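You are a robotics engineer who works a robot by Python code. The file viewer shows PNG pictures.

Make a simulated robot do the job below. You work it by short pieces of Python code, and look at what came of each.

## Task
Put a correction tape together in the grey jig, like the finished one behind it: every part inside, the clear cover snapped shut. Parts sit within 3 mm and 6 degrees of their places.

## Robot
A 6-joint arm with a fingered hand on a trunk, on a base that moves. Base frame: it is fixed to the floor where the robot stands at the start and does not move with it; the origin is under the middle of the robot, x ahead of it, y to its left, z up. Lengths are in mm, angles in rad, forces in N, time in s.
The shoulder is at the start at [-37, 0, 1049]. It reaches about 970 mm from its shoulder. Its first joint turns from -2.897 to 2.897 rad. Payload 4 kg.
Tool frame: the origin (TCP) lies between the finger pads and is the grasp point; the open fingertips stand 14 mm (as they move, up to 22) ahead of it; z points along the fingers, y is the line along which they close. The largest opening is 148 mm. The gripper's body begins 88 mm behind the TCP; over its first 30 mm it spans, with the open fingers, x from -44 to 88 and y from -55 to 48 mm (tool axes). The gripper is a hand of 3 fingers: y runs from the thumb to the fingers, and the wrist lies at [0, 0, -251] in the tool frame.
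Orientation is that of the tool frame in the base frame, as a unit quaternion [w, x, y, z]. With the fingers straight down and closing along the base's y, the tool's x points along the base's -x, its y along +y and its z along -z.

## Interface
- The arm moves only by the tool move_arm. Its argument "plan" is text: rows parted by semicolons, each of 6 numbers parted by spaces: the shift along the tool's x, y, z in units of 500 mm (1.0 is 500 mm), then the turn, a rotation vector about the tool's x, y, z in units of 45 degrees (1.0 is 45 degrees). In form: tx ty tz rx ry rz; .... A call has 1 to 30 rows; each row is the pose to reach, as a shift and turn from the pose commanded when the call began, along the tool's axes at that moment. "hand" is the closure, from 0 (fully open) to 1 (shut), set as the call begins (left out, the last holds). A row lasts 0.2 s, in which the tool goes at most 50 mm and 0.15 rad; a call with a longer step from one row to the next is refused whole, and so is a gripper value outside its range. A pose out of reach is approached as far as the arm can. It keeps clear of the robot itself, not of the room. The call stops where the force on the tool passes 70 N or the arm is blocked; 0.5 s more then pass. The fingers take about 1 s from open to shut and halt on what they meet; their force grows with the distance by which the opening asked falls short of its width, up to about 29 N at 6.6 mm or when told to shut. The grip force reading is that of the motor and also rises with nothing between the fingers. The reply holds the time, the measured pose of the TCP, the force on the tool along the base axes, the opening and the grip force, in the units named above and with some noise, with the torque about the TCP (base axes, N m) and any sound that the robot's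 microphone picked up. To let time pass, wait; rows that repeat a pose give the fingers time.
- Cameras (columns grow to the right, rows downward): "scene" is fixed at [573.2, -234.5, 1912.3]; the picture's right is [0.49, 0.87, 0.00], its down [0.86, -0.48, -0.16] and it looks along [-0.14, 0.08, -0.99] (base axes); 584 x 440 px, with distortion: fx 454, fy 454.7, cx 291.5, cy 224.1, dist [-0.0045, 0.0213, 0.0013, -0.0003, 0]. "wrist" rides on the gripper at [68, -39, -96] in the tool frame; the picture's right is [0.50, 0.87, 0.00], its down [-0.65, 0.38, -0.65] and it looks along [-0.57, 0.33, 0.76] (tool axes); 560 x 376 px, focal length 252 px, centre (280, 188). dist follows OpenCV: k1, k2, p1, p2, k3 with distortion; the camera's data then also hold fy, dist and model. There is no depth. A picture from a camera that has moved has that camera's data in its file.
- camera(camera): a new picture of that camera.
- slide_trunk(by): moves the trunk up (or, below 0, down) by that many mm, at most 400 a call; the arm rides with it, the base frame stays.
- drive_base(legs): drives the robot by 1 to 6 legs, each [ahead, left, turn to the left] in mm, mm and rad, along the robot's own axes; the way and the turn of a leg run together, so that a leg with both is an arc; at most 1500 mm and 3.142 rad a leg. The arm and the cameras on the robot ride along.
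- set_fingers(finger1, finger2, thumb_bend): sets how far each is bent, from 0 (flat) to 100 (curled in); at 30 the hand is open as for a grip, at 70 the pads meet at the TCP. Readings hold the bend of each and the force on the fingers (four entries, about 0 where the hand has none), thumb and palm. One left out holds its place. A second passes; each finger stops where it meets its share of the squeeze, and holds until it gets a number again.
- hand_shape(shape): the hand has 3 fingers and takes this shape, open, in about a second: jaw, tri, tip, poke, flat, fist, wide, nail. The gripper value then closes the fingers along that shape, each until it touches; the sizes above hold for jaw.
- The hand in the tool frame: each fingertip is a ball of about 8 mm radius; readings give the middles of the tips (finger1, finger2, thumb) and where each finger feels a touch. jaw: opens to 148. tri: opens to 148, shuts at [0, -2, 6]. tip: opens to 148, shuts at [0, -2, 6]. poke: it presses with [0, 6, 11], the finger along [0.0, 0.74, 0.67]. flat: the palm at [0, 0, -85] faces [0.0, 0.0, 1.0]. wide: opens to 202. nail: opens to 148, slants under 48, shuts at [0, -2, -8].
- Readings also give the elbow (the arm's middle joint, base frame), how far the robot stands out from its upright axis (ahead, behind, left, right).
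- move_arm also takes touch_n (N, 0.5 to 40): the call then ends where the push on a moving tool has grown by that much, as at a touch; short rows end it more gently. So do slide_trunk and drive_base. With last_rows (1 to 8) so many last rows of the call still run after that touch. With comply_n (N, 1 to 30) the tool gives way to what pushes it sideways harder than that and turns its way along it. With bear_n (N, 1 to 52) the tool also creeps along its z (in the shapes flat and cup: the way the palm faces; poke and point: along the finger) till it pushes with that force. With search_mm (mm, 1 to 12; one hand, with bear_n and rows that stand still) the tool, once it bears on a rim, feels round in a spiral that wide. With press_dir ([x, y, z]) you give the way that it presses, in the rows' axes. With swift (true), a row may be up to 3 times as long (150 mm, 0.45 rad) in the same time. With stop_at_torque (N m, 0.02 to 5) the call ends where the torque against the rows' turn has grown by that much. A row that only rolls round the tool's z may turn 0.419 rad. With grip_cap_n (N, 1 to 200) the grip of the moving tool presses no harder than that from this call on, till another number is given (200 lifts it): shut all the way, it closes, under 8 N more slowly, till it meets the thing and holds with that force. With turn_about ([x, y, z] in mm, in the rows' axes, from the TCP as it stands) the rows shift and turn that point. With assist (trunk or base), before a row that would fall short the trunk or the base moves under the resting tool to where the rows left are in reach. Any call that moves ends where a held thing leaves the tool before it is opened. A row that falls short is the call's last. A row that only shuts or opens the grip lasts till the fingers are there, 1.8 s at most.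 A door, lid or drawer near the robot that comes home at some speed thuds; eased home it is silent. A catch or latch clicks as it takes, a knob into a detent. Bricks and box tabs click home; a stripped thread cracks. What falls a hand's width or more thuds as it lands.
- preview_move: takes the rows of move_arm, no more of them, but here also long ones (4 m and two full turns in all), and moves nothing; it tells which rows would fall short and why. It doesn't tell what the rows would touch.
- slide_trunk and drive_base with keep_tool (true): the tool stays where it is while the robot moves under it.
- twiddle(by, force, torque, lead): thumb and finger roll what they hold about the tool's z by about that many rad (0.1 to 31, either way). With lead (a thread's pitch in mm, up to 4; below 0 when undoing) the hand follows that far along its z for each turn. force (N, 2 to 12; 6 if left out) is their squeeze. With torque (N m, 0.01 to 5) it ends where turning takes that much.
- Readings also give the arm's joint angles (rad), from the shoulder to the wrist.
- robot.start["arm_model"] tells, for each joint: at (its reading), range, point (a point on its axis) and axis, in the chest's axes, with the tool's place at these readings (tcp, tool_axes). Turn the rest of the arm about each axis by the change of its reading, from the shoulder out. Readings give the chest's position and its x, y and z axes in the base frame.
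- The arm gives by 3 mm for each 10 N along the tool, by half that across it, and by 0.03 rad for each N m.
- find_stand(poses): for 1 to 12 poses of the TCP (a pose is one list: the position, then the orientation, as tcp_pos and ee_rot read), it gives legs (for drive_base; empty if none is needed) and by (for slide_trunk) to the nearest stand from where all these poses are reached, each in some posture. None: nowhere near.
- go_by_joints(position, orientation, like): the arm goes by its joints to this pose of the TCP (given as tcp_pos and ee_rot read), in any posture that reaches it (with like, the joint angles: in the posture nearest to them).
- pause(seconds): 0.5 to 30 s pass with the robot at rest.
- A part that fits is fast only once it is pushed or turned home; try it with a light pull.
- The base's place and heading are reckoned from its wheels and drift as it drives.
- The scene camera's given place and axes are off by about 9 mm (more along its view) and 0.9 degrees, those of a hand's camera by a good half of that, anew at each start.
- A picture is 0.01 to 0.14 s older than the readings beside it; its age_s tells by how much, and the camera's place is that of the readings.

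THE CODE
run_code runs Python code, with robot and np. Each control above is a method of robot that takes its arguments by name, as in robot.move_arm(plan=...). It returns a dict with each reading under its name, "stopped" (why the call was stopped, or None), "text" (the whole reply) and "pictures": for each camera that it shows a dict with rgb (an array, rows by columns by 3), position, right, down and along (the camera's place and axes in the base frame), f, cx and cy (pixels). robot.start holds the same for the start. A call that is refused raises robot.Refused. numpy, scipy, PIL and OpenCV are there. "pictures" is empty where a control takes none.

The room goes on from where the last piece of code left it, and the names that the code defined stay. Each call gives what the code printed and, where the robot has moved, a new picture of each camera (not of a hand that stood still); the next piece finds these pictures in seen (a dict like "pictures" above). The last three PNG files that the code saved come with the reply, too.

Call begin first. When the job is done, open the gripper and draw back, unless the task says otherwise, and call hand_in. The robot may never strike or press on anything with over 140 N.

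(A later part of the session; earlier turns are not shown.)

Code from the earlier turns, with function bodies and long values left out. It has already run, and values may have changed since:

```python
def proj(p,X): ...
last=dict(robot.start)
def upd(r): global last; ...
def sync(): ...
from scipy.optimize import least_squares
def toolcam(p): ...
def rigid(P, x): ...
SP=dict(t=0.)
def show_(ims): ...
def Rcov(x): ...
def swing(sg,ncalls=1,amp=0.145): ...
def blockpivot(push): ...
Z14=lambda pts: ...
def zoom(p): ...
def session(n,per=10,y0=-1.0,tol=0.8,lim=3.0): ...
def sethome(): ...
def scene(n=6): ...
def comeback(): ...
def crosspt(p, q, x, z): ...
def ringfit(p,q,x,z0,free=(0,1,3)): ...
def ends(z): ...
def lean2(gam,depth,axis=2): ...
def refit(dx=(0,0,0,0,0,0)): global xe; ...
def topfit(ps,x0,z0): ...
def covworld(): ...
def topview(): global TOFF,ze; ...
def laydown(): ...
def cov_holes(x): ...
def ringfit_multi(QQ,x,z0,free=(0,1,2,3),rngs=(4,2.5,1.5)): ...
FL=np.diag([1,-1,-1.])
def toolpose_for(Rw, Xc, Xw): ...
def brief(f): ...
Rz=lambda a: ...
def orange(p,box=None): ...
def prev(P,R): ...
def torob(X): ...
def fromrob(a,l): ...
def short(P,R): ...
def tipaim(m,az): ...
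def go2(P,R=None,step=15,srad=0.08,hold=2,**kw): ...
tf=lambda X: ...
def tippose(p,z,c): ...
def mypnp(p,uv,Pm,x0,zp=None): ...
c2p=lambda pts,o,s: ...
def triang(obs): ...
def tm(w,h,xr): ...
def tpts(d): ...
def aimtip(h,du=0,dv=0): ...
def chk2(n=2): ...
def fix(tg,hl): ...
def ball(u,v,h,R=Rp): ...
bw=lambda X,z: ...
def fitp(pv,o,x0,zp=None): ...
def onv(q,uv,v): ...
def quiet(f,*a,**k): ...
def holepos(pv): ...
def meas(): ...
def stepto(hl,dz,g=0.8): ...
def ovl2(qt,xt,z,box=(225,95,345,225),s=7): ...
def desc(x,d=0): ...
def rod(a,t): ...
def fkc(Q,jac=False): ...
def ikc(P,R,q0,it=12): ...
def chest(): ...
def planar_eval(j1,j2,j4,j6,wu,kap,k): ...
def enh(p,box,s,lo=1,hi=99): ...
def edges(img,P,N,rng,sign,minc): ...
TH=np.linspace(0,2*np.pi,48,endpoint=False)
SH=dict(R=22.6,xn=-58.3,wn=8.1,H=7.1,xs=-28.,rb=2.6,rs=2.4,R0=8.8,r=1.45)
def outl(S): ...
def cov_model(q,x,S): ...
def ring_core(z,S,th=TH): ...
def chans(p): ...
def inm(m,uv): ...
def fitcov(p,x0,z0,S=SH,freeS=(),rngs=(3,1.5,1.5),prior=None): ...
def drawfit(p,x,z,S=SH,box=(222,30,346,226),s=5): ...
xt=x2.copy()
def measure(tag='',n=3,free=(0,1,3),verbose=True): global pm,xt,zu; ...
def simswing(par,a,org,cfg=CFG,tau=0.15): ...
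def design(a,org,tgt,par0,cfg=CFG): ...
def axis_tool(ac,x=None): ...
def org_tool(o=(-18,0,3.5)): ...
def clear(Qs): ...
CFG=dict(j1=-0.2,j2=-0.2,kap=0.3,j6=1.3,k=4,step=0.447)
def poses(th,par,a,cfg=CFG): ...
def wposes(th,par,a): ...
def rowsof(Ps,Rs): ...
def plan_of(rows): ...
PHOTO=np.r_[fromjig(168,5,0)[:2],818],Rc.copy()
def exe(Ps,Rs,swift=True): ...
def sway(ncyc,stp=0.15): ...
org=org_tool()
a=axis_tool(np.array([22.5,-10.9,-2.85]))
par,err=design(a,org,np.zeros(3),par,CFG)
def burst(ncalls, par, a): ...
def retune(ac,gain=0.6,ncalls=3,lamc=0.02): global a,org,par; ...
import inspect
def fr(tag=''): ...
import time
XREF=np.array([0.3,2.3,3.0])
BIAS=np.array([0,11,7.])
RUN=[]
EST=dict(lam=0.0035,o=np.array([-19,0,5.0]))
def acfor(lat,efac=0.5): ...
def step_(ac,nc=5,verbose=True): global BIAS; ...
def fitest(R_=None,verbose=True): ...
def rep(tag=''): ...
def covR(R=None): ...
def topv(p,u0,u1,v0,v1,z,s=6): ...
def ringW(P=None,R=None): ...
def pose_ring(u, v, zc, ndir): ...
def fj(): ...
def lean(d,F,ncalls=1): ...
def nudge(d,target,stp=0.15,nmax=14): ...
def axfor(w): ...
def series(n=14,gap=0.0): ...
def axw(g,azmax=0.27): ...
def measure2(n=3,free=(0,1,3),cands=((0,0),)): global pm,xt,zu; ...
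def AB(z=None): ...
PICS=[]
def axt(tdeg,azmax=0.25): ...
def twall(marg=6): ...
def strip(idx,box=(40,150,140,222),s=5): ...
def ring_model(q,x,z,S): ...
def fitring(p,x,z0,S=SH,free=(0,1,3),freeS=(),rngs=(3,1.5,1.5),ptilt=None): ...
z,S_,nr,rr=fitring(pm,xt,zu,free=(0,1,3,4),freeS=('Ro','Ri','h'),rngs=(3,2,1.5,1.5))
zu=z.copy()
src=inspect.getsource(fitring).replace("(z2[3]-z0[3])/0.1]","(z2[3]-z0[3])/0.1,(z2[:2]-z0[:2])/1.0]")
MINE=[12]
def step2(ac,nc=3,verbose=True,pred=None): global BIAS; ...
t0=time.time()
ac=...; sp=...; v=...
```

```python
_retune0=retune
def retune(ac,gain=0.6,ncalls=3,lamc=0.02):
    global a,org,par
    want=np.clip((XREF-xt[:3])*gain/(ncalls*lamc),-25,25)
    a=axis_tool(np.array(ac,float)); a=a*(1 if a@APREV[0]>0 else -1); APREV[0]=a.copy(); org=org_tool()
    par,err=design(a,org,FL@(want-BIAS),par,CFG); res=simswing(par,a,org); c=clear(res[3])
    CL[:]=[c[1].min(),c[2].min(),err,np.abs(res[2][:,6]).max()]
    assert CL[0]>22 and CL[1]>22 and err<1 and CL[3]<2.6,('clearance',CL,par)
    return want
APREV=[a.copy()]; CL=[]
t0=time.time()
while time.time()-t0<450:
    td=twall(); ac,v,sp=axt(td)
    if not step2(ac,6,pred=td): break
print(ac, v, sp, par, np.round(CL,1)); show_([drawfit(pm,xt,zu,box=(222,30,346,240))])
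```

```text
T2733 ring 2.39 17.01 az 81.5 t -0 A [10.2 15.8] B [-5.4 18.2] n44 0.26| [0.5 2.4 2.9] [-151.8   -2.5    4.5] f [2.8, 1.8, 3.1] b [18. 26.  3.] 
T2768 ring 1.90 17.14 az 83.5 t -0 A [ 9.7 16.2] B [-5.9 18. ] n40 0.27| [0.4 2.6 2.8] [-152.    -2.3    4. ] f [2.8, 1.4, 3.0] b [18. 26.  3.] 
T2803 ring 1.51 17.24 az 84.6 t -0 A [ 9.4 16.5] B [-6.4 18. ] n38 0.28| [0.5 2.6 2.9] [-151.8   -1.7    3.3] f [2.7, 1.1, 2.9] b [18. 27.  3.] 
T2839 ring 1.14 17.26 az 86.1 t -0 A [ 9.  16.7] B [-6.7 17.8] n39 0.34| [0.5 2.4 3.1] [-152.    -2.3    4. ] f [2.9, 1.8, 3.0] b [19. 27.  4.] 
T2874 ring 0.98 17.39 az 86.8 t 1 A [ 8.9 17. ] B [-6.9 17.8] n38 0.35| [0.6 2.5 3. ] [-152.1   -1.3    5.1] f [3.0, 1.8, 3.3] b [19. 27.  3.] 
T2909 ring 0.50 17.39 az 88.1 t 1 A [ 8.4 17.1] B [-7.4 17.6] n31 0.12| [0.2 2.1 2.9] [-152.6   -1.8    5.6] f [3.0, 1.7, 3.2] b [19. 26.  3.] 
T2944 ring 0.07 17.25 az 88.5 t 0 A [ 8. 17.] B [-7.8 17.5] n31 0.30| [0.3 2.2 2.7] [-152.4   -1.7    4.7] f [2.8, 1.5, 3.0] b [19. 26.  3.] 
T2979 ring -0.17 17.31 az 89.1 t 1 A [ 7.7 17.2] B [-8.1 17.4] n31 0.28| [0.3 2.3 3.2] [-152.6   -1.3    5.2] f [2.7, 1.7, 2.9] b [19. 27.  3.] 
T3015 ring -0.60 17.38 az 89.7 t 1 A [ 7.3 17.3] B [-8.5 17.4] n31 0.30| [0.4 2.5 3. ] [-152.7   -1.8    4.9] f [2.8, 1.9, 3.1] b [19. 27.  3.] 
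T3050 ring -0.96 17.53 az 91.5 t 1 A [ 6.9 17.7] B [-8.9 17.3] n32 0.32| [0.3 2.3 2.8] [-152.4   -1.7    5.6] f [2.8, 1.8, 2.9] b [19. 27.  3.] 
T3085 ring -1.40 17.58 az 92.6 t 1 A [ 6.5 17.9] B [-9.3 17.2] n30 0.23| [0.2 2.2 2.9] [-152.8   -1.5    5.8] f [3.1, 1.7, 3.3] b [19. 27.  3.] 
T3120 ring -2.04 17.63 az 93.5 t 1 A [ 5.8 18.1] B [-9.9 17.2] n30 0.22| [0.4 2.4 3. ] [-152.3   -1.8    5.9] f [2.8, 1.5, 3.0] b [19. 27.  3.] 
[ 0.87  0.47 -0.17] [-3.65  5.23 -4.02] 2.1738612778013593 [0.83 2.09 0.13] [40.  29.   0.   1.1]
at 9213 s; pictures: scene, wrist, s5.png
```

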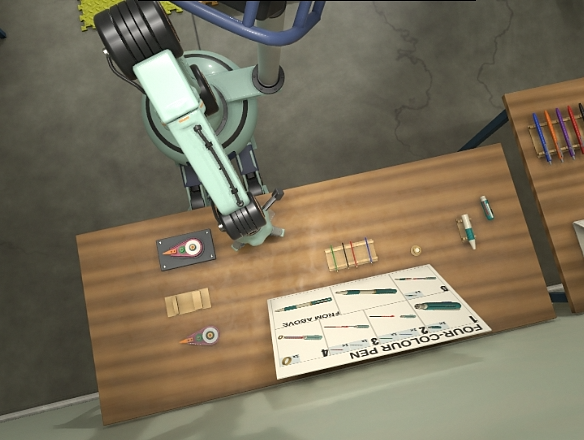

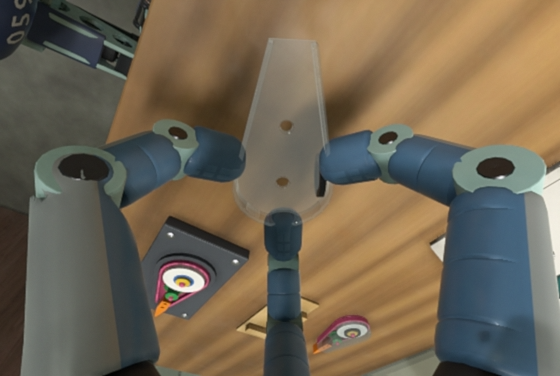

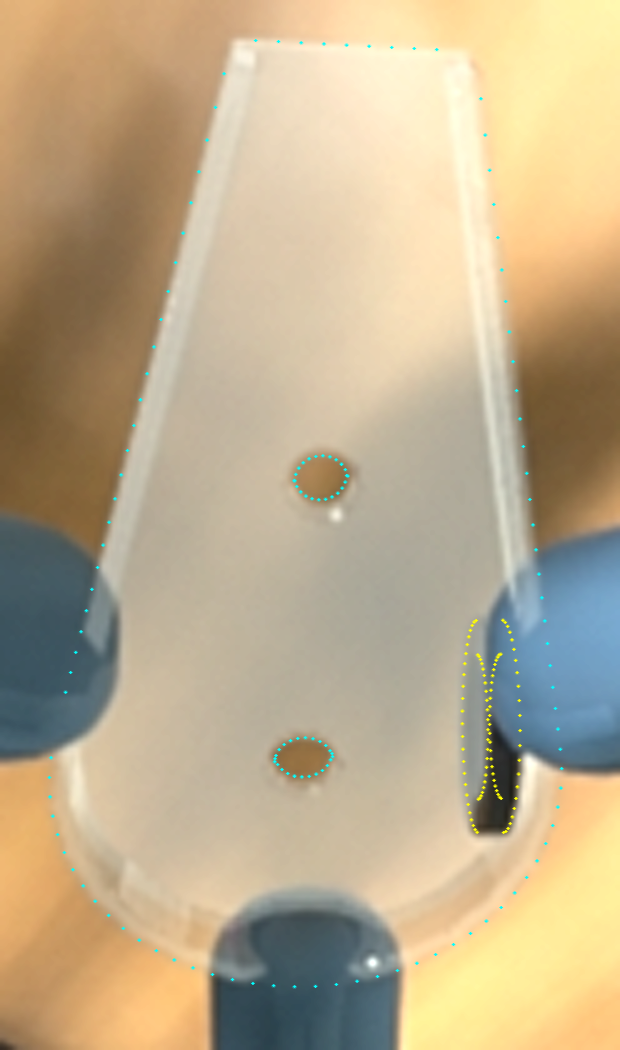

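```python
_rm0=ring_model
THD=np.linspace(0,2*np.pi,181)[:-1]
def ring_model(q,x,z,S):
    uv,n=_rm0(q,x,z,S)
    n3=np.array([np.cos(z[3])*np.cos(z[4]),np.sin(z[3])*np.cos(z[4]),np.sin(z[4])]); C=Rcov(x).T@(np.array(q['position'])-x[:3])-z[:3]
    Cp=C-(C@n3)*n3; d=np.linalg.norm(Cp); e1=Cp/d; e2=np.cross(n3,e1); ca=S['Ro']/d; UV=[uv];N=[n]
    for sg in (1,-1):
        rad=ca*e1+sg*np.sqrt(1-ca*ca)*e2; X=z[:3]+S['Ro']*rad+np.outer([-.25,0,0,.25],n3)*S['h']
        u=proj(q,rigid(X,x)); g=u[-1]-u[0]; nn=np.array([g[1],-g[0]])/np.linalg.norm(g); nn*=np.sign(nn@(proj(q,rigid(X[:1]+0.1*rad,x))[0]-u[0])); UV.append(u); N.append(np.tile(nn,(4,1)))
    return np.vstack(UV),np.vstack(N)
def fitring(p,x,z0,S=SH,free=(0,1,3),freeS=(),rngs=(3,1.5,1.5)):
    q=toolcam(p); ch,L,fm=chans(p); z=np.array(z0,float); S=dict(S); free=list(free); m=len(TH)
    for rg in rngs:
        uv,n=ring_model(q,x,z,S); E,ok=edges(L,uv,n,rg,1,0.06); ok&=~inm(fm,uv); I=slice(m,2*m)
        wid=((uv[I][np.r_[m//2:m,0:m//2]]-uv[I])*n[I]).sum(1); ok[I]&=(wid>3.5)&(wid.min()>1.5)
        hs=proj(q,rigid(np.array([[0,0,.8],[S['xs'],0,.8]]),x)); ok&=np.linalg.norm(uv[:,None]-hs[None],axis=2).min(1)>7.5
        def f(v):
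            z2=z.copy(); z2[free]=v[:len(free)]; return np.r_[(((ring_model(q,x,z2,dict(S,**dict(zip(freeS,v[len(free):]))))[0]-E)*n).sum(1)/0.2)[ok],(z2[4]-z0[4])/0.1,(z2[2]-z0[2])/0.3,(z2[3]-z0[3])/0.1,(z2[:2]-z0[:2])/1.0]
        s=least_squares(f,np.r_[z[free],[S[k] for k in freeS]],loss='soft_l1'); z[free]=s.x[:len(free)]; S.update(zip(freeS,s.x[len(free):]))
    return z,S,int(ok.sum()),np.sqrt(np.mean((s.fun*0.2)**2))
print(measure2(free=(0,1,3,4)),zu[:2]); XREF=np.array([0.3,2.3,3.3]); MINE[0]=6
t0=time.time()
while time.time()-t0<440:
    td=twall(); ac,v,sp=axt(td)
    if not step2(ac,6,pred=td): break
print(ac, v, sp, par, np.round(CL,1)); show_([drawfit(pm,xt,zu,box=(222,30,346,240))])
```

```text
([69, 24, 24], np.float64(0.3565158728603952), 34, np.float64(0.21659151996906637)) [-2.06 17.62]
T3155 ring -2.34 17.68 az 94.8 t 1 A [ 5.5 18.3] B [-10.2  17. ] n31 0.30| [0.5 2.3 3.3] [-152.    -1.8    5.9] f [3.0, 2.0, 3.3] b [19. 27.  3.] 
T3191 ring -2.86 17.74 az 96.2 t 1 A [ 5.  18.6] B [-10.7  16.9] n34 0.32| [0.3 2.3 3.1] [-152.4   -1.2    6. ] f [2.9, 1.9, 3.1] b [19. 27.  3.] 
T3226 ring -3.33 17.70 az 97.6 t 1 A [ 4.5 18.7] B [-11.2  16.7] n34 0.23| [0.  2.4 3. ] [-152.8   -1.9    6.6] f [2.7, 1.6, 2.8] b [19. 27.  2.] 
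T3261 ring -3.79 17.83 az 96.7 t 2 A [ 4.1 18.8] B [-11.6  16.9] n29 0.18| [0.2 2.4 3.2] [-152.3   -1.3    6.5] f [2.9, 1.7, 2.9] b [19. 27.  2.] 
T3296 ring -4.22 17.70 az 98.6 t 2 A [ 3.6 18.9] B [-12.   16.5] n33 0.24| [0.4 2.2 2.9] [-152.    -1.2    6. ] f [3.2, 1.5, 3.0] b [19. 27.  2.] 
T3331 ring -4.68 19.65 az 91.7 t 12 A [ 3.2 19.9] B [-12.6  19.4] n19 0.30| [0.1 2.6 3.4] [-152.4   -1.6    6.2] f [3.1, 2.1, 3.0] b [18. 27.  2.] 
T3367 ring -5.11 19.81 az 89.8 t 11 A [ 2.8 19.8] B [-13.   19.8] n19 0.30| [0.2 2.4 3. ] [-152.2   -1.5    5.9] f [2.6, 1.6, 2.7] b [18. 27.  1.] 
T3402 ring -5.53 19.96 az 90.0 t 12 A [ 2.4 20. ] B [-13.4  20. ] n17 0.24| [0.3 2.5 3.5] [-151.7   -1.5    5.6] f [2.7, 1.5, 2.9] b [18. 28.  2.] 
T3437 ring -6.16 19.75 az 92.0 t 11 A [ 1.7 20. ] B [-14.1  19.5] n15 0.16| [0.3 2.5 3.2] [-151.8   -1.6    6.1] f [2.6, 1.6, 2.9] b [18. 28.  2.] 
T3472 ring -6.87 18.59 az 97.5 t 6 A [ 1.  19.6] B [-14.7  17.6] n15 0.10| [0.5 2.5 3.2] [-151.3   -2.2    4. ] f [3.1, 1.7, 3.3] b [19. 28.  2.] 
T3507 ring -7.43 18.36 az 99.1 t 6 A [ 0.4 19.6] B [-15.2  17.1] n16 0.12| [0.5 2.3 4. ] [-151.7   -2.     4. ] f [2.9, 1.5, 3.0] b [19. 28.  3.] 
T3543 ring -7.77 17.80 az 102.3 t 3 A [-0.  19.5] B [-15.5  16.1] n19 0.13| [0.6 2.6 3.4] [-151.6   -2.7    4.1] f [2.8, 1.5, 2.9] b [20. 29.  3.] 
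T3578 ring -8.22 17.77 az 102.7 t 2 A [-0.5 19.5] B [-15.9  16. ] n21 0.17| [0.6 2.4 3.1] [-151.5   -2.4    4.2] f [3.0, 1.7, 2.8] b [20. 29.  3.] 
[ 0.81  0.55 -0.2 ] [-4.99  5.85 -4.26] 3.3089108274686447 [0.83 2.12 0.13] [41.2 28.4  0.   1.2]
at 9830 s; pictures: scene, wrist, s6.png
```

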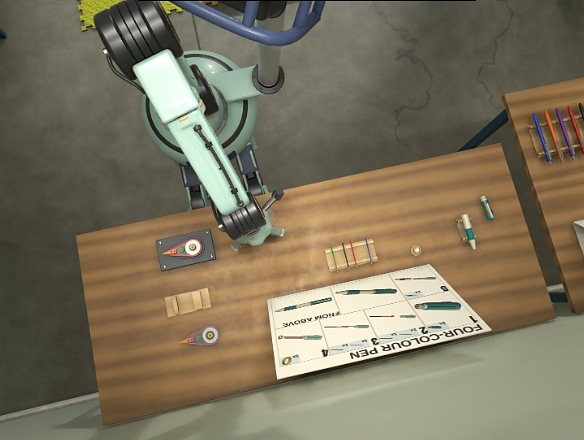

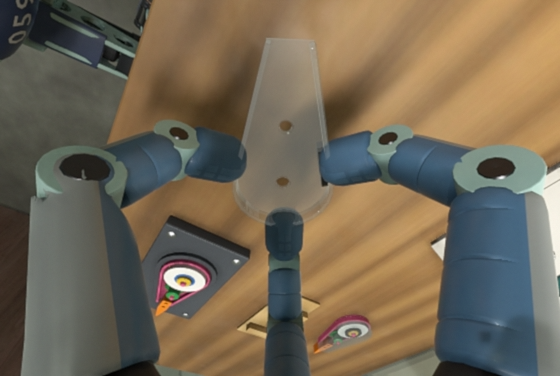

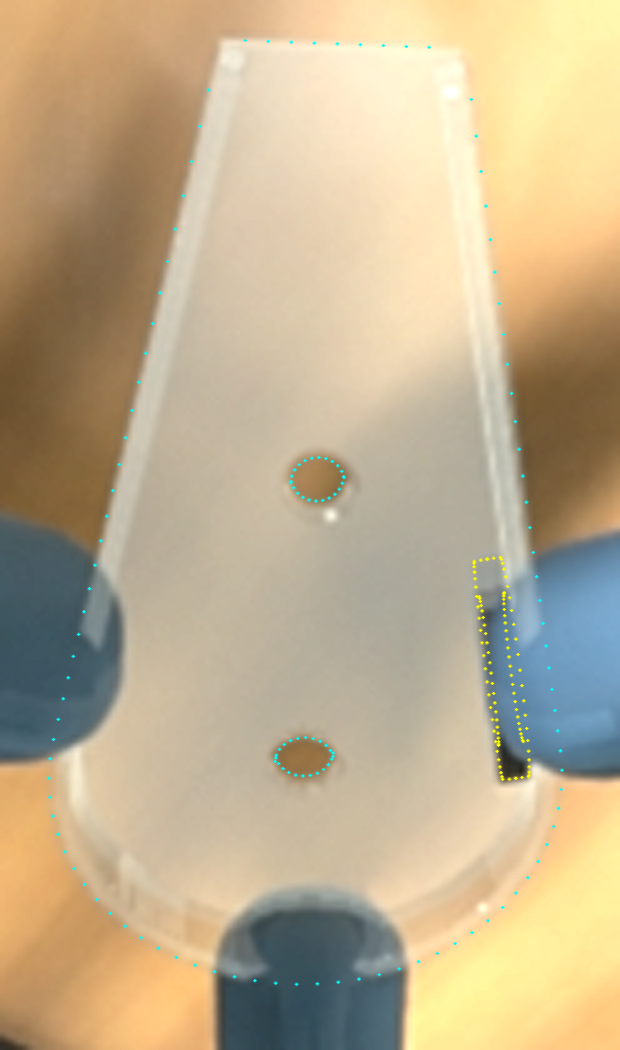

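```python
src=inspect.getsource(step2).replace("free=(0,1,3,4)","free=(0,1,3)"); exec(src); zu[4]=0
t0=time.time()
while time.time()-t0<440 and zu[0]>-36:
    td=195; ac,v,sp=axt(td)
    if not step2(ac,6 if sp<6 else 4 if sp<10 else 3,pred=td): break
print(ac, v, sp, par, np.round(CL,1)); show_([drawfit(pm,xt,zu,box=(222,30,346,240))])
```

```text
T3613 ring -8.81 17.83 az 102.0 t 0 A [-1.1 19.5] B [-16.5  16.2] n16 0.30| [0.4 2.6 3.4] [-152.    -2.1    4.1] f [2.8, 1.8, 2.9] b [20. 29.  3.] 
T3648 ring -9.39 18.23 az 106.7 t 0 A [-1.8 20.5] B [-17.  16.] n12 0.21| [0.3 2.5 2.8] [-152.1   -2.2    4.4] f [2.9, 1.6, 3.1] b [20. 29.  2.] 
T3683 ring -9.91 18.23 az 107.2 t 0 A [-2.4 20.6] B [-17.5  15.9] n13 0.27| [0.3 2.5 3.2] [-152.    -2.3    5.1] f [2.9, 1.7, 3.2] b [20. 30.  2.] 
T3719 ring -10.35 17.84 az 106.2 t 0 A [-2.8 20. ] B [-17.9  15.6] n16 0.16| [0.3 2.2 2.6] [-152.    -2.4    3.4] f [2.9, 1.4, 3.0] b [20. 29.  1.] 
T3754 ring -10.92 17.86 az 107.0 t 0 A [-3.4 20.2] B [-18.5  15.5] n17 0.23| [0.7 2.2 3.5] [-151.8   -2.4    4.7] f [2.9, 2.0, 3.1] b [20. 29.  1.] 
T3789 ring -11.28 17.84 az 106.8 t 0 A [-3.7 20.1] B [-18.8  15.5] n20 0.25| [0.4 2.2 3. ] [-152.    -1.5    4.1] f [2.7, 1.6, 2.9] b [20. 29.  1.] 
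T3824 ring -11.85 17.57 az 106.9 t 0 A [-4.3 19.9] B [-19.4  15.3] n20 0.31| [0.3 2.4 3.8] [-152.    -2.6    4.3] f [2.9, 1.5, 2.9] b [20. 29.  2.] 
T3859 ring -12.37 17.40 az 106.3 t 0 A [-4.8 19.6] B [-20.   15.2] n22 0.30| [0.4 2.5 3.3] [-152.    -2.3    4.1] f [3.0, 1.5, 3.3] b [21. 30.  2.] 
T3895 ring -12.97 17.38 az 106.8 t 0 A [-5.4 19.7] B [-20.5  15.1] n25 0.43| [0.6 2.3 3.4] [-151.7   -1.5    4.4] f [3.0, 1.5, 3.3] b [21. 29.  2.] 
T3930 ring -13.56 17.14 az 106.8 t 0 A [-6.  19.4] B [-21.1  14.8] n23 0.37| [0.3 2.3 2.5] [-151.9   -2.3    4.3] f [3.0, 1.4, 3.2] b [21. 29.  0.] 
T3965 ring -13.97 17.06 az 106.8 t 0 A [-6.4 19.3] B [-21.5  14.8] n25 0.52| [0.5 2.3 3.7] [-151.8   -2.5    5.1] f [2.9, 1.8, 3.0] b [21. 29.  2.] 
[ 0.74  0.62 -0.25] [-6.39  5.95 -4.13] 4.630212454645832 [0.84 2.14 0.03] [40.  23.5  0.   1.4]
at 10349 s; pictures: scene, wrist, s0.png
```

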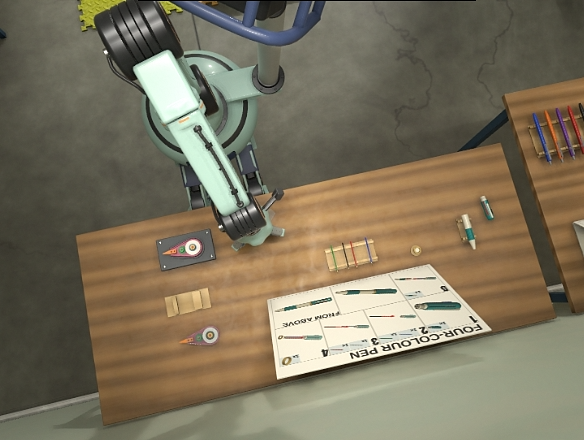

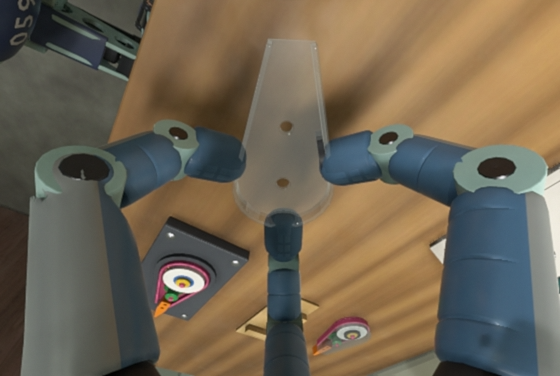

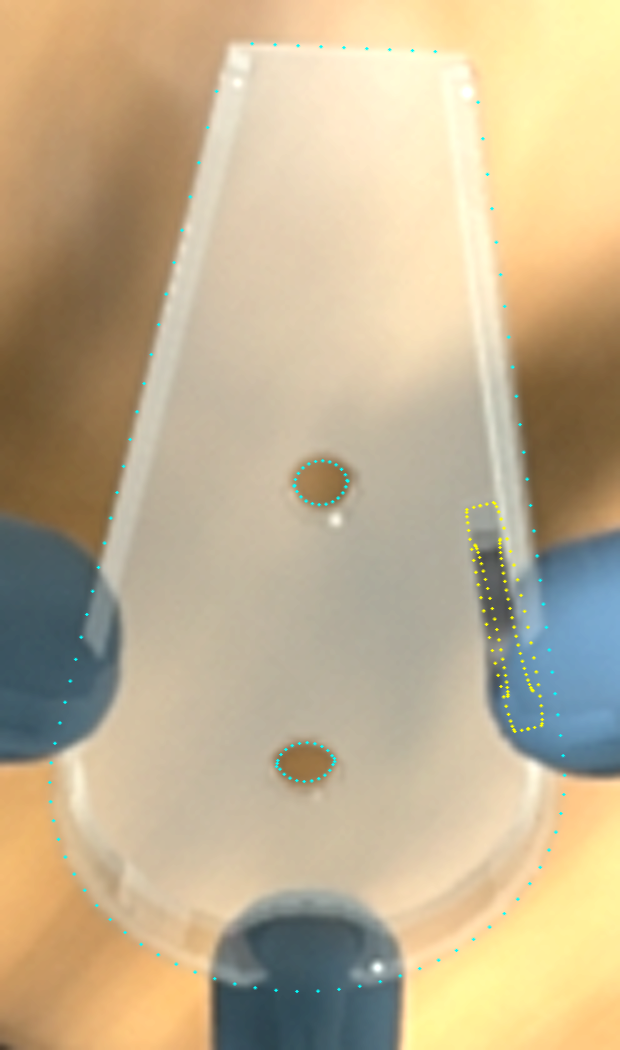

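```python
src=inspect.getsource(retune).replace("CL[1]>22","CL[1]>12"); exec(src)
def runwall(tmax=440,xstop=-36,td=195):
    t0=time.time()
    while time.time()-t0<tmax and zu[0]>xstop:
        ac,v,sp=axt(td)
        if not step2(ac,6 if sp<6 else 4 if sp<12 else 3,pred=td): break
    print(ac,v,sp,par,np.round(CL,1),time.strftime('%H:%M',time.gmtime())); show_([drawfit(pm,xt,zu,box=(222,10,346,240))])
runwall()
```

```text
T4000 ring -14.66 16.77 az 106.6 t 0 A [-7.1 19. ] B [-22.2  14.5] n25 0.46| [0.3 2.3 2.9] [-152.    -2.4    4.1] f [2.8, 1.5, 3.1] b [21. 29.  0.] 
T4035 ring -15.21 16.53 az 106.6 t 0 A [-7.6 18.8] B [-22.8  14.3] n26 0.46| [0.4 2.1 3.1] [-151.7   -2.5    3.8] f [3.0, 2.0, 3.1] b [21. 29.  0.] 
T4071 ring -15.74 16.43 az 106.4 t 0 A [-8.2 18.7] B [-23.3  14.2] n27 0.47| [0.2 2.5 3.4] [-152.    -2.3    3.9] f [2.9, 1.2, 3.0] b [21. 30.  1.] 
T4106 ring -16.28 16.61 az 106.4 t 0 A [-8.7 18.8] B [-23.9  14.4] n26 0.49| [0.2 2.3 3.3] [-152.3   -1.8    5.3] f [2.8, 1.5, 2.8] b [21. 29.  1.] 
T4141 ring -17.00 16.48 az 106.8 t 0 A [-9.4 18.8] B [-24.6  14.2] n23 0.54| [0.3 2.5 3.5] [-152.2   -1.7    5.9] f [2.9, 1.8, 3.0] b [21. 30.  1.] 
T4176 ring -15.52 16.95 az 107.0 t 0 A [-8.  19.3] B [-23.1  14.6] n25 0.53| [0.5 2.6 3.1] [-152.1   -1.4    5.8] f [2.9, 2.0, 2.9] b [21. 30.  1.] 
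T4211 ring -14.51 17.24 az 107.3 t 0 A [-7.  19.6] B [-22.   14.9] n26 0.54| [0.1 2.3 3.2] [-152.6   -2.     6.3] f [2.8, 1.6, 2.9] b [21. 30.  1.] 
T4247 ring -15.12 17.07 az 106.9 t 0 A [-7.6 19.4] B [-22.7  14.8] n27 0.58| [0.3 2.2 3.3] [-152.3   -1.1    6.2] f [3.0, 1.9, 3.3] b [21. 30.  1.] 
T4282 ring -15.99 16.70 az 106.5 t 0 A [-8.4 19. ] B [-23.6  14.5] n28 0.54| [0.5 2.3 3.2] [-152.2   -1.8    6. ] f [2.9, 1.9, 3.3] b [21. 30.  1.] 
T4317 ring -16.85 16.62 az 106.8 t 0 A [-9.3 18.9] B [-24.4  14.3] n26 0.54| [0.3 2.5 3.3] [-152.4   -1.5    6.7] f [2.7, 1.5, 2.8] b [21. 30.  1.] 
T4352 ring -17.58 16.26 az 106.7 t 0 A [-10.   18.5] B [-25.1  14. ] n30 0.62| [0.1 2.2 3. ] [-152.5   -1.5    6. ] f [3.0, 1.9, 3.4] b [21. 30. -0.] 
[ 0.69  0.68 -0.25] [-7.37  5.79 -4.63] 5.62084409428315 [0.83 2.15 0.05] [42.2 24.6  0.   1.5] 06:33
at 10872 s; pictures: scene, wrist, s1.png
```

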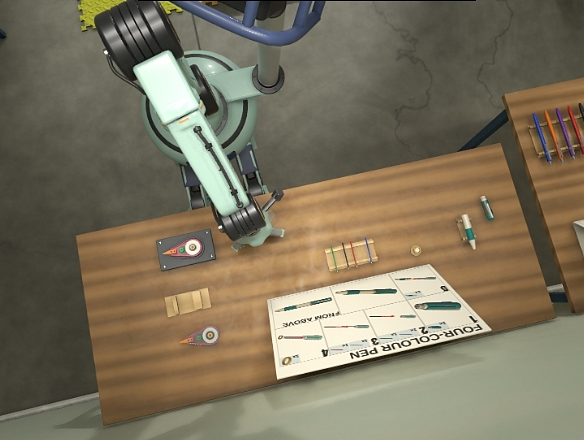

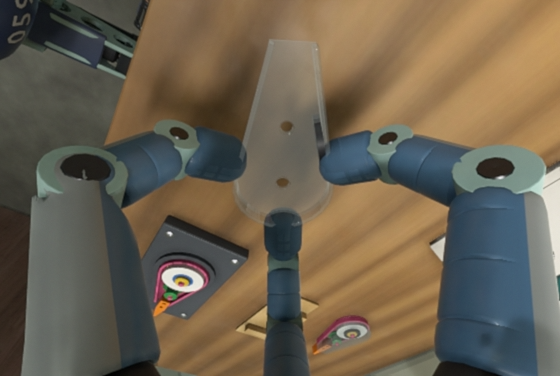

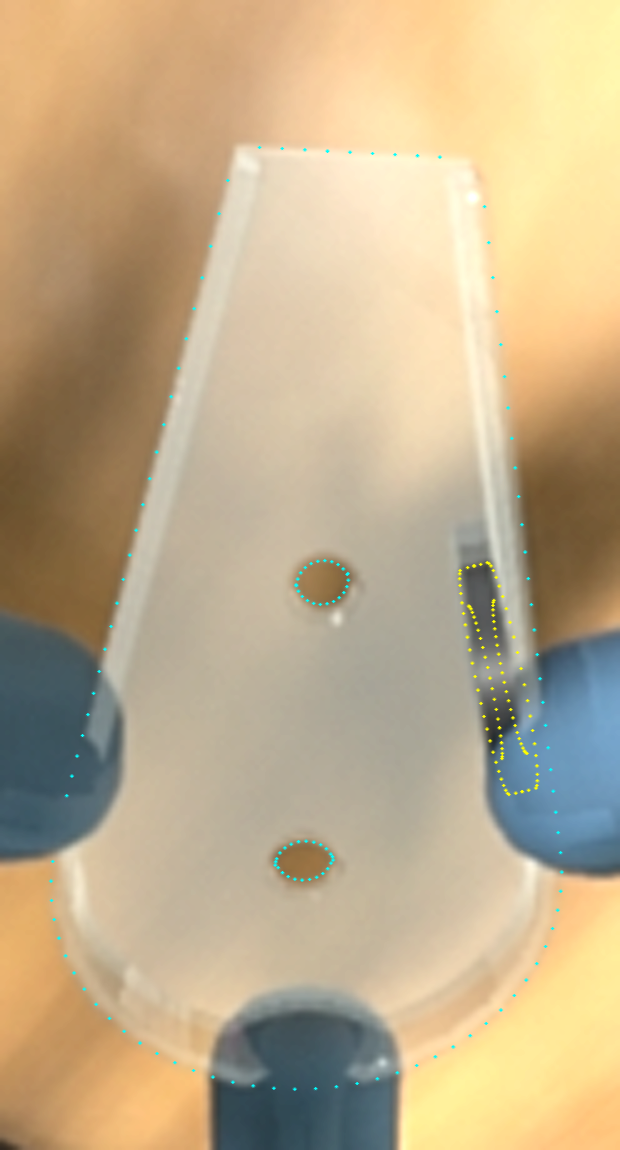

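```python
_rm1=ring_model
def ring_model(q,x,z,S):
    uv,n=_rm1(q,x,z,S); m=2*len(TH)
    n3=np.array([np.cos(z[3]),np.sin(z[3]),0]); c=np.array([-np.sin(z[3]),np.cos(z[3]),0]); dz=1.6-z[2]
    X=z[:3]+c*np.sqrt(S['Ro']**2-dz**2)+[0,0,dz]+np.outer([-.25,0,0,.25],n3)*S['h']; u=proj(q,rigid(X,x)); g=u[-1]-u[0]; nn=np.array([g[1],-g[0]])/np.linalg.norm(g); nn*=np.sign(nn@(proj(q,rigid(X[:1]+0.1*c,x))[0]-u[0]))
    k=m if n[m]@nn>0 else m+4
    uv[k:k+4]=u; n[k:k+4]=nn; return uv,n
zu[:2]=[-21,15.2]; zu[3]=np.radians(105.5); print(measure2(free=(0,1,3),cands=((0,0),(-1,-.27),(1,.27))),zu[:2],np.degrees(zu[3])); im0=drawfit(pm,xt,zu,box=(222,10,346,240))
runwall(430); show_([im0,drawfit(pm,xt,zu,box=(222,10,346,240))])
```

```text
([69, 24, 24], np.float64(0.36705945651200494), 24, np.float64(0.4827394646937003)) [-20.54  15.51] 105.17381594282843
T4375 ring -21.00 15.38 az 106.5 t 0 A [-13.4  17.6] B [-28.6  13.1] n28 0.68| [0.1 2.3 3.3] [-152.3   -0.9    6. ] f [2.7, 1.5, 2.8] b [20. 30.  0.] 
T4399 ring -21.53 14.71 az 105.8 t 0 A [-13.9  16.9] B [-29.1  12.6] n37 0.60| [0.5 2.6 3.2] [-151.7   -2.5    5. ] f [3.0, 1.6, 3.2] b [21. 31. -0.] 
Traceback (most recent call last):
  File "code386", line 6, in runwall
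    if not step2(ac,6 if sp<6 else 4 if sp<12 else 3,pred=td): break
           ~~~~~^^^^^^^^^^^^^^^^^^^^^^^^^^^^^^^^^^^^^^^^^^^^^
  File "code354", line 12, in burst
    go2(*PHOTO,step=40,srad=0.13)
    ~~~^^^^^^^^^^^^^^^^^^^^^^^^^^
  File "code286", line 15, in go2
    r=run(rows+[rows[-1]]*(hold if k1==n else 0),**kw)
  File "code26", line 23, in run
    c=cmd[0].copy(); sync(); raise Halt('mismatch %.1f mm %.3f rad; wanted %s\n'%(e,a,c)+r['text'])
                             ^^^^^^^^^^^^^^^^^^^^^^^^^^^^^^^^^^^^^^^^^^^^^^^^^^^^^^^^^^^^^^^^^^^^^^
Halt: mismatch 9.0 mm 0.061 rad; wanted [ 376.8  -224.62  818.  ]
time_s: 10973.0
tcp_pos: [370.8, -226.1, 811.4]
ee_rot: [-0.061, 0.779, 0.623, -0.014]
ft_force: [-0.3, 0.2, 0.1]
mean force: [0.05, 0.02, -0.47]
torque: [0.01, -0.06, 0.02]
gripper_width: 36.1
gripper_force: 2.6
shape: nail
bend: [65.0, 66.0, 52.0]
finger forces: [3.0, 1.3, 0.1, 0.1, 2.7, 0.0]
fingertips: [[22.5, 11.9, -7.8], [-21.6, 12.1, -7.9], [0.2, -28.7, -8.0]]
touch: [[19.7, 9.8, -8.0], [-18.4, 10.6, -7.2], [1.8, -25.6, -8.3]]
joint angles: [-0.241, -0.093, 0.0, 2.25, 0.023, 0.864, 0.155]
elbow: [129.2, -243.4, 1283.5]
joints allow a turn about the tool's z of: [2.793, -3.142]
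trunk travel left (down, up): [-71.0, 245.0]
robot x, y, heading: [72.4, -227.1, -0.291]
stands out: [372.0, 316.0, 356.0, 260.0]
chest position: [15.7, -210.1, 924.2]
chest axes: [[0.933, -0.2784, -0.228], [0.2859, 0.9583, 0.0], [0.2185, -0.0652, 0.9737]]
stops so far: 1, the hardest at 78 N
at 10973 s; pictures: scene, wrist
```

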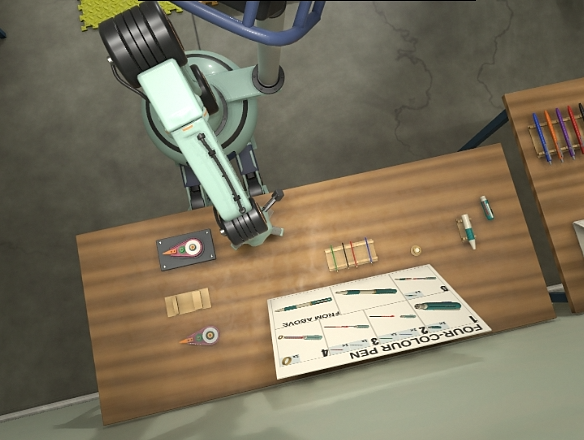

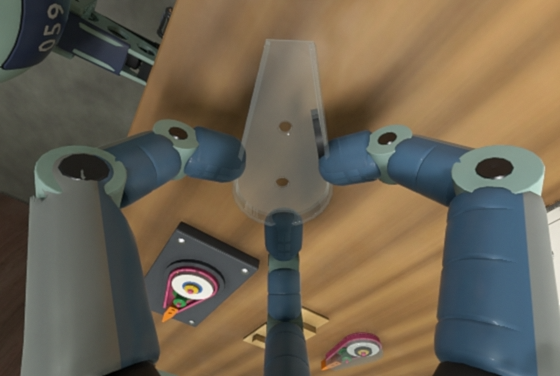

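```python
_step2=step2
def step2(*A_,**K_):
    upd(robot.pause(seconds=0.5)); sync(); return _step2(*A_,**K_)
upd(robot.pause(seconds=0.5)); sync(); go2(*PHOTO,step=5); print(measure2(free=(0,1,3),cands=((0,0),(-1,-.27),(-2,-.54))),zu[:2],xt[:3])
for i in range(4):
    ac,v,sp=axt(195)
    if not step2(ac,2,pred=195): break
else: runwall(380)
```

```text
([67, 24, 24], np.float64(0.34338724129145676), 37, np.float64(0.5762838849243739)) [-22.16  14.54] [0.26 2.44 3.08]
!! time_s: 10980.2
tcp_pos: [279.2, -307.2, 957.5]
ee_rot: [0.126, 0.961, -0.01, 0.246]
ft_force: [0.2, -0.4, -1.0]
torque: [-0.01, 0.0, 0.01]
gripper_width: 36.4
gripper_force: 4.1
shape: nail
bend: [66.0, 67.0, 52.0]
finger forces: [3.5, 2.4, 0.0, 0.0, 4.0, 0.0]
fingertips: [[22.5, 11.9, -7.8], [-21.0, 10.8, -8.9], [0.2, -28.7, -8.0]]
touch: [[20.1, 9.3, -8.6], [-18.9, 8.6, -8.8], [1.1, -25.5, -7.5]]
joint angles: [-0.14, -0.967, 0.0, 2.564, -0.281, 0.798, 1.571]
elbow: [-179.3, -193.9, 1217.6]
out of reach, approached as far as the arm can: row 6 (row 6: joint 3 at its end (1 is at the shoulde
halt [3.5, 2.4, 4.0]
T4428 ring -22.15 14.50 az 105.6 t 0 A [-14.5  16.6] B [-29.8  12.4] n38 0.55| [0.4 2.6 3.2] [-151.7   -2.3    4.2] f [3.0, 1.5, 3.3] b [22. 33. -0.] BAD
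at 10984 s; pictures: scene, wrist
```

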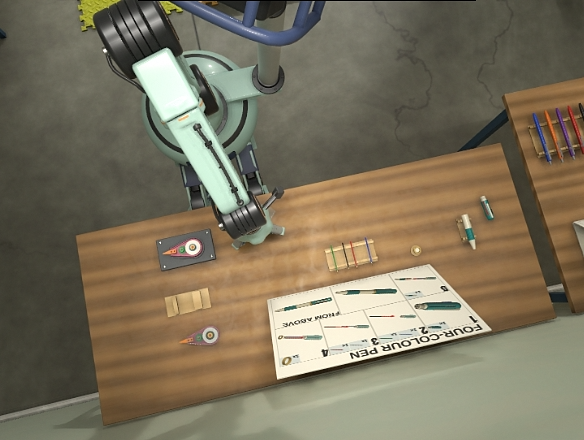

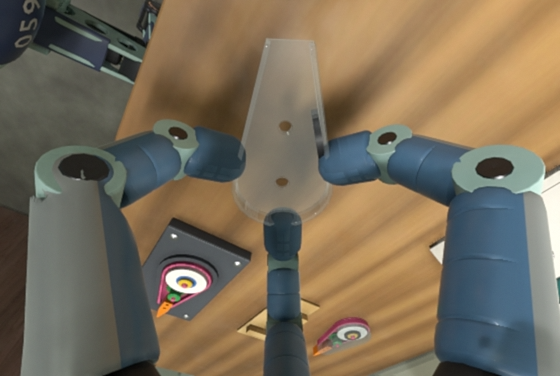

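```python
BIAS=np.array([6,15,4.])
def retune(ac,gain=0.6,ncalls=3,lamc=0.02):
    global a,org,par
    want=np.clip((XREF-xt[:3])*gain/(ncalls*lamc),-12,12)
    a=axis_tool(np.array(ac,float)); a=a*(1 if a@APREV[0]>0 else -1); APREV[0]=a.copy(); org=org_tool()
    par,err=design(a,org,FL@(want-BIAS),par,CFG); res=simswing(par,a,org); c=clear(res[3])
    CL[:]=[c[1].min(),c[2].min(),err,np.abs(res[2][:,6]).max(),res[2][:,3].max()]
    assert CL[0]>22 and CL[1]>12 and err<1 and CL[3]<2.6 and CL[4]<2.555,('clearance',CL,par)
    return want
for i in range(5):
    ac,v,sp=axt(195)
    if not step2(ac,2,pred=195): break
print(par,CL)
```

```text
Traceback (most recent call last):
  File "code389", line 12, in <module>
    if not step2(ac,2,pred=195): break
           ~~~~~^^^^^^^^^^^^^^^
  File "code388", line 4, in step2
    upd(robot.pause(seconds=0.5)); sync(); return _step2(*A_,**K_)
                                                  ~~~~~~^^^^^^^^^^
  File "code389", line 8, in retune
    assert CL[0]>22 and CL[1]>12 and err<1 and CL[3]<2.6 and CL[4]<2.555,('clearance',CL,par)
           ^^^^^^^^^^^^^^^^^^^^^^^^^^^^^^^^^^^^^^^^^^^^^^^^^^^^^^^^^^^^^
AssertionError: ('clearance', [np.float64(45.08989898989901), np.float64(23.200000000000045), np.float64(1.492190815355343e-08), np.float64(1.6509400451329617), np.float64(2.599259087186258)], array([ 0.81,  2.14, -0.08]))
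at 10984 s; pictures: scene, wrist
```

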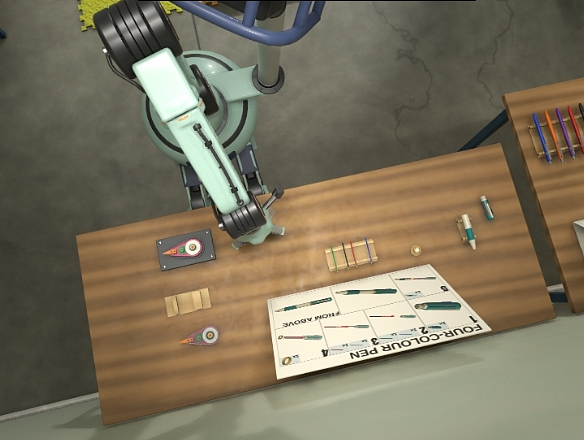

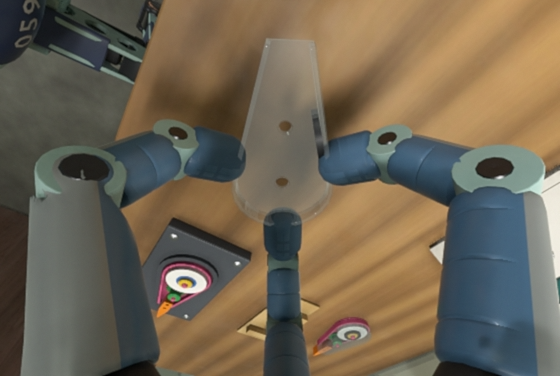

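```python
print([ (j['range']) for j in robot.start['arm_model']['joints']] if 'joints' in robot.start['arm_model'] else robot.start['arm_model'].keys())
for zx in (-22,-30,-40):
    zs=zu.copy(); zu[0]=zx; zu[1]=14.5+0.27*(zx+22); ac,v,sp=axt(195); zu=zs
    for sg in (1,-1):
        a_=axis_tool(ac); a_=a_*(1 if a_@APREV[0]>0 else -1)*sg
        p_,err=design(a_,org,FL@(-BIAS),par,CFG); res=simswing(p_,a_,org); c=clear(res[3])
        print(zx,sg,ac.round(2),round(sp,1),p_.round(2),res[2].min(0).round(2),res[2].max(0).round(2),c[1].round(0),c[2].round(0))
```

```text
dict_keys(['at', 'range', 'point', 'axis', 'slides', 'tcp', 'tool_axes'])
-22 1 [ 0.59  0.77 -0.25] 7.2 [ 0.81  2.14 -0.12] [-0.22 -0.89  0.    1.68 -0.2   0.69  1.26] [-0.22  0.55  0.    2.6  -0.09  1.9   1.65] [ 46.  78. 164.] [145.  67.  23.]
-22 -1 [ 0.59  0.77 -0.25] 7.2 [0.8  2.   0.12] [-0.22 -0.89  0.    1.55  0.09  0.69 -1.99] [-0.22  0.55  0.    2.45  0.2   1.9  -1.61] [ 43.  66. 141.] [187.  97.  39.]
-30 1 [ 0.36  0.9  -0.25] 11.7 [ 0.81  2.17 -0.15] [-0.22 -0.89  0.    1.72 -0.19  0.69  1.5 ] [-0.21  0.55  0.    2.62 -0.07  1.89  1.93] [ 49.  84. 173.] [137.  62.  21.]
-30 -1 [ 0.36  0.9  -0.25] 11.7 [0.8  1.97 0.15] [-0.23 -0.88  0.    1.52  0.07  0.69 -1.75] [-0.22  0.54  0.    2.41  0.2   1.89 -1.32] [ 44.  64. 134.] [196. 104.  42.]
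-40 1 [ 0.14  0.96 -0.25] 19.7 [ 0.8   2.2  -0.19] [-0.22 -0.89  0.    1.75 -0.18  0.7   1.71] [-0.21  0.55  0.    2.64 -0.05  1.89  2.19] [ 52.  89. 181.] [132.  59.  20.]
-40 -1 [ 0.14  0.96 -0.25] 19.7 [0.79 1.95 0.19] [-0.23 -0.88  0.    1.51  0.05  0.7  -1.53] [-0.22  0.54  0.    2.38  0.18  1.89 -1.05] [ 46.  62. 129.] [204. 109.  45.]
at 10984 s; pictures: none, as the robot has not moved
```

```python
APREV[0]=-APREV[0]; BIAS=np.array([0,0,4.]); par=np.array([0.8,2.0,0.12])
for i in range(6):
    ac,v,sp=axt(195)
    if not step2(ac,1 if i<2 else 2,pred=195): break
print(par,np.round(CL,2)); show_([drawfit(pm,xt,zu,box=(222,10,346,240))])
```

```text
T4433 ring -22.27 14.44 az 105.5 t 0 A [-14.7  16.6] B [-29.9  12.3] n38 0.53| [0.4 2.5 3.2] [-151.6   -2.4    3.9] f [3.1, 1.5, 3.3] b [1. 1. 3.] 
T4439 ring -22.42 14.48 az 105.6 t 0 A [-14.8  16.6] B [-30.   12.4] n38 0.58| [0.4 2.7 3.3] [-151.7   -2.5    4.4] f [2.7, 1.6, 2.8] b [2. 4. 4.] 
T4451 ring -22.70 14.43 az 105.7 t 0 A [-15.1  16.6] B [-30.3  12.3] n38 0.69| [0.7 3.  3.1] [-151.3   -2.1    5.1] f [2.3, 1.3, 2.5] b [4. 8. 3.] 
T4463 ring -23.05 14.14 az 105.2 t 0 A [-15.4  16.2] B [-30.7  12.1] n40 0.46| [0.5 3.  3.7] [-151.7   -3.1    4.2] f [3.4, 2.0, 3.7] b [ 4. 10.  6.] 
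T4475 ring -23.28 14.20 az 105.4 t 0 A [-15.7  16.3] B [-30.9  12.1] n40 0.54| [0.3 2.7 3.2] [-151.8   -2.7    4.2] f [2.9, 1.6, 3.0] b [ 4. 11.  4.] 
T4487 ring -23.68 14.02 az 105.3 t 0 A [-16.1  16.1] B [-31.3  11.9] n42 0.58| [0.7 2.9 3.3] [-151.6   -3.1    4.5] f [2.8, 1.2, 2.8] b [ 6. 14.  5.] 
[0.81 2.   0.09] [42.59 39.1   0.    1.94  2.45]
at 11101 s; pictures: scene, wrist, s2.png
```

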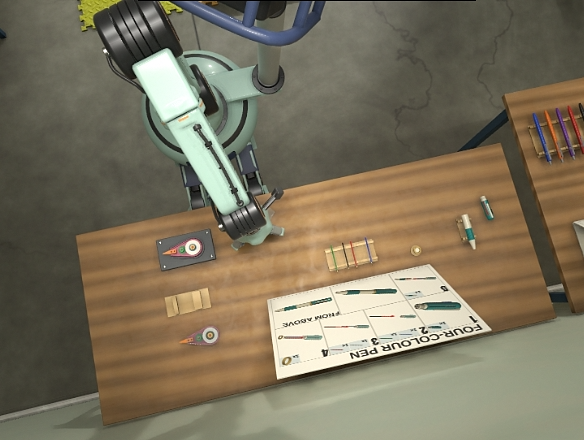

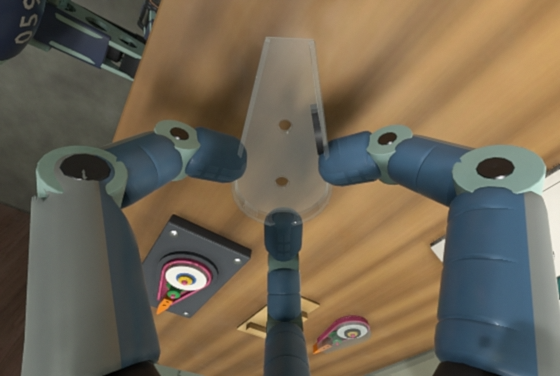

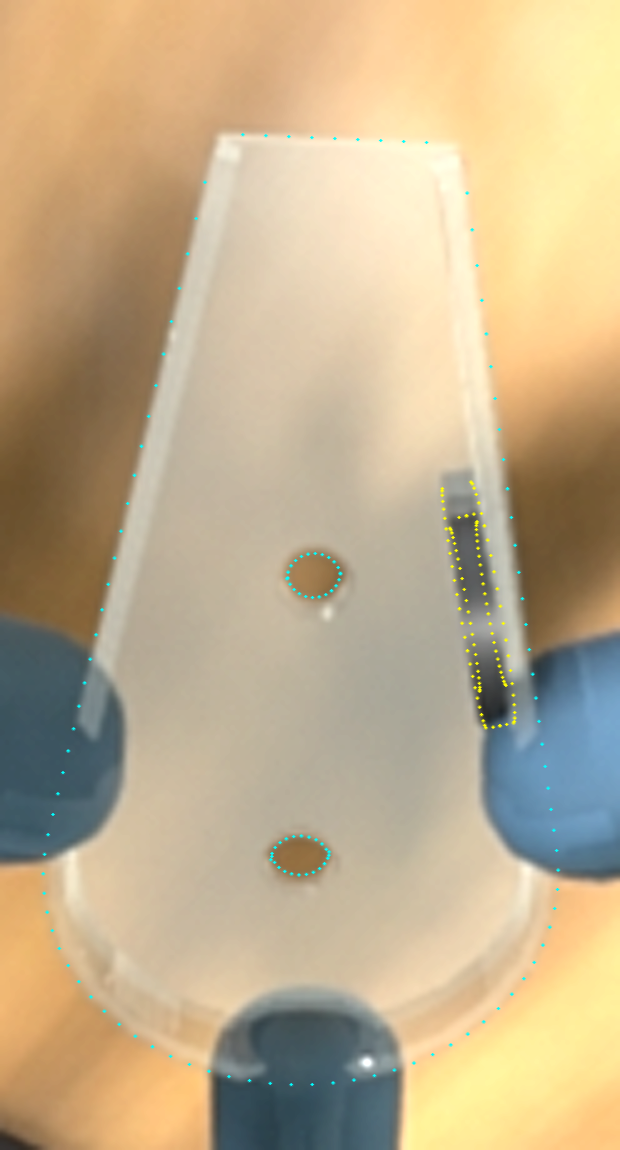

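```python
BIAS=np.array([7,18,5.]); runwall(440,xstop=-42)
```

```text
T4510 ring -24.39 13.75 az 105.1 t 0 A [-16.8  15.8] B [-32.   11.7] n42 0.47| [0.4 2.8 3.1] [-151.8   -3.1    3.8] f [2.6, 1.5, 2.8] b [ 7. 19.  4.] 
T4533 ring -25.08 13.66 az 105.2 t 0 A [-17.5  15.7] B [-32.7  11.6] n43 0.57| [0.5 2.9 3.2] [-151.5   -3.     4.6] f [2.9, 1.6, 3.0] b [ 7. 20.  4.] 
T4557 ring -25.83 13.44 az 105.1 t 0 A [-18.2  15.5] B [-33.5  11.4] n46 0.57| [0.4 2.9 2.8] [-151.6   -2.6    3.9] f [2.5, 1.2, 2.8] b [ 7. 21.  3.] 
T4580 ring -26.53 13.16 az 104.6 t 0 A [-18.9  15.2] B [-34.2  11.2] n49 0.53| [0.5 2.9 3.3] [-151.5   -2.8    3.8] f [2.8, 1.6, 2.9] b [ 8. 22.  4.] 
T4603 ring -27.53 12.93 az 105.2 t 0 A [-19.9  15. ] B [-35.2  10.9] n55 0.63| [0.3 2.7 3.5] [-151.6   -3.2    5.3] f [2.9, 1.7, 2.9] b [ 8. 23.  4.] 
T4626 ring -28.47 12.72 az 104.8 t 0 A [-20.8  14.7] B [-36.1  10.7] n56 0.63| [0.4 2.8 3.1] [-151.7   -2.4    3.8] f [2.8, 1.6, 2.9] b [ 8. 24.  3.] 
T4649 ring -29.30 12.50 az 104.7 t 0 A [-21.7  14.5] B [-36.9  10.5] n55 0.56| [0.2 2.4 2.9] [-151.6   -2.4    3.4] f [2.9, 1.3, 2.7] b [ 8. 24.  2.] 
T4673 ring -30.12 12.25 az 104.7 t 0 A [-22.5  14.2] B [-37.8  10.2] n54 0.52| [0.5 2.7 2.9] [-151.8   -3.1    4. ] f [3.1, 1.7, 3.0] b [ 8. 25.  2.] 
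T4696 ring -31.17 12.01 az 104.7 t 0 A [-23.5  14. ] B [-38.8  10. ] n54 0.59| [0.4 2.5 3.5] [-151.7   -2.7    3.8] f [3.0, 1.7, 3.4] b [ 8. 25.  3.] 
T4714 ring -31.94 11.83 az 104.9 t 0 A [-24.3  13.9] B [-39.6   9.8] n54 0.61| [0.6 2.2 3.5] [-151.5   -3.1    4.8] f [2.7, 1.9, 2.9] b [ 9. 24.  3.] 
T4731 ring -32.70 11.61 az 104.7 t 0 A [-25.1  13.6] B [-40.3   9.6] n54 0.57| [0.5 2.4 3.2] [-151.2   -2.1    3.6] f [3.4, 2.5, 3.7] b [10. 25.  2.] 
T4749 ring -33.57 11.35 az 104.7 t 0 A [-25.9  13.4] B [-41.2   9.3] n54 0.54| [0.4 2.2 2.7] [-151.4   -2.5    3.8] f [3.0, 1.7, 3.3] b [ 9. 24.  0.] 
T4766 ring -34.43 11.12 az 104.6 t 0 A [-26.8  13.1] B [-42.1   9.1] n54 0.53| [0.4 2.  3.5] [-151.5   -2.7    3.4] f [2.9, 1.6, 3.4] b [10. 23.  2.] 
T4784 ring -35.34 11.00 az 104.7 t 0 A [-27.7  13. ] B [-43.   9.] n56 0.72| [0.3 1.9 3.4] [-151.2   -1.8    4.4] f [3.1, 1.6, 3.1] b [ 9. 22.  2.] 
[ 0.25  0.94 -0.25] [-16.2    2.64  -6.36] 14.963375295039295 [0.8  1.93 0.12] [44.9 47.7  0.   1.6  2.4] 06:46
at 11557 s; pictures: scene, wrist, s3.png
```

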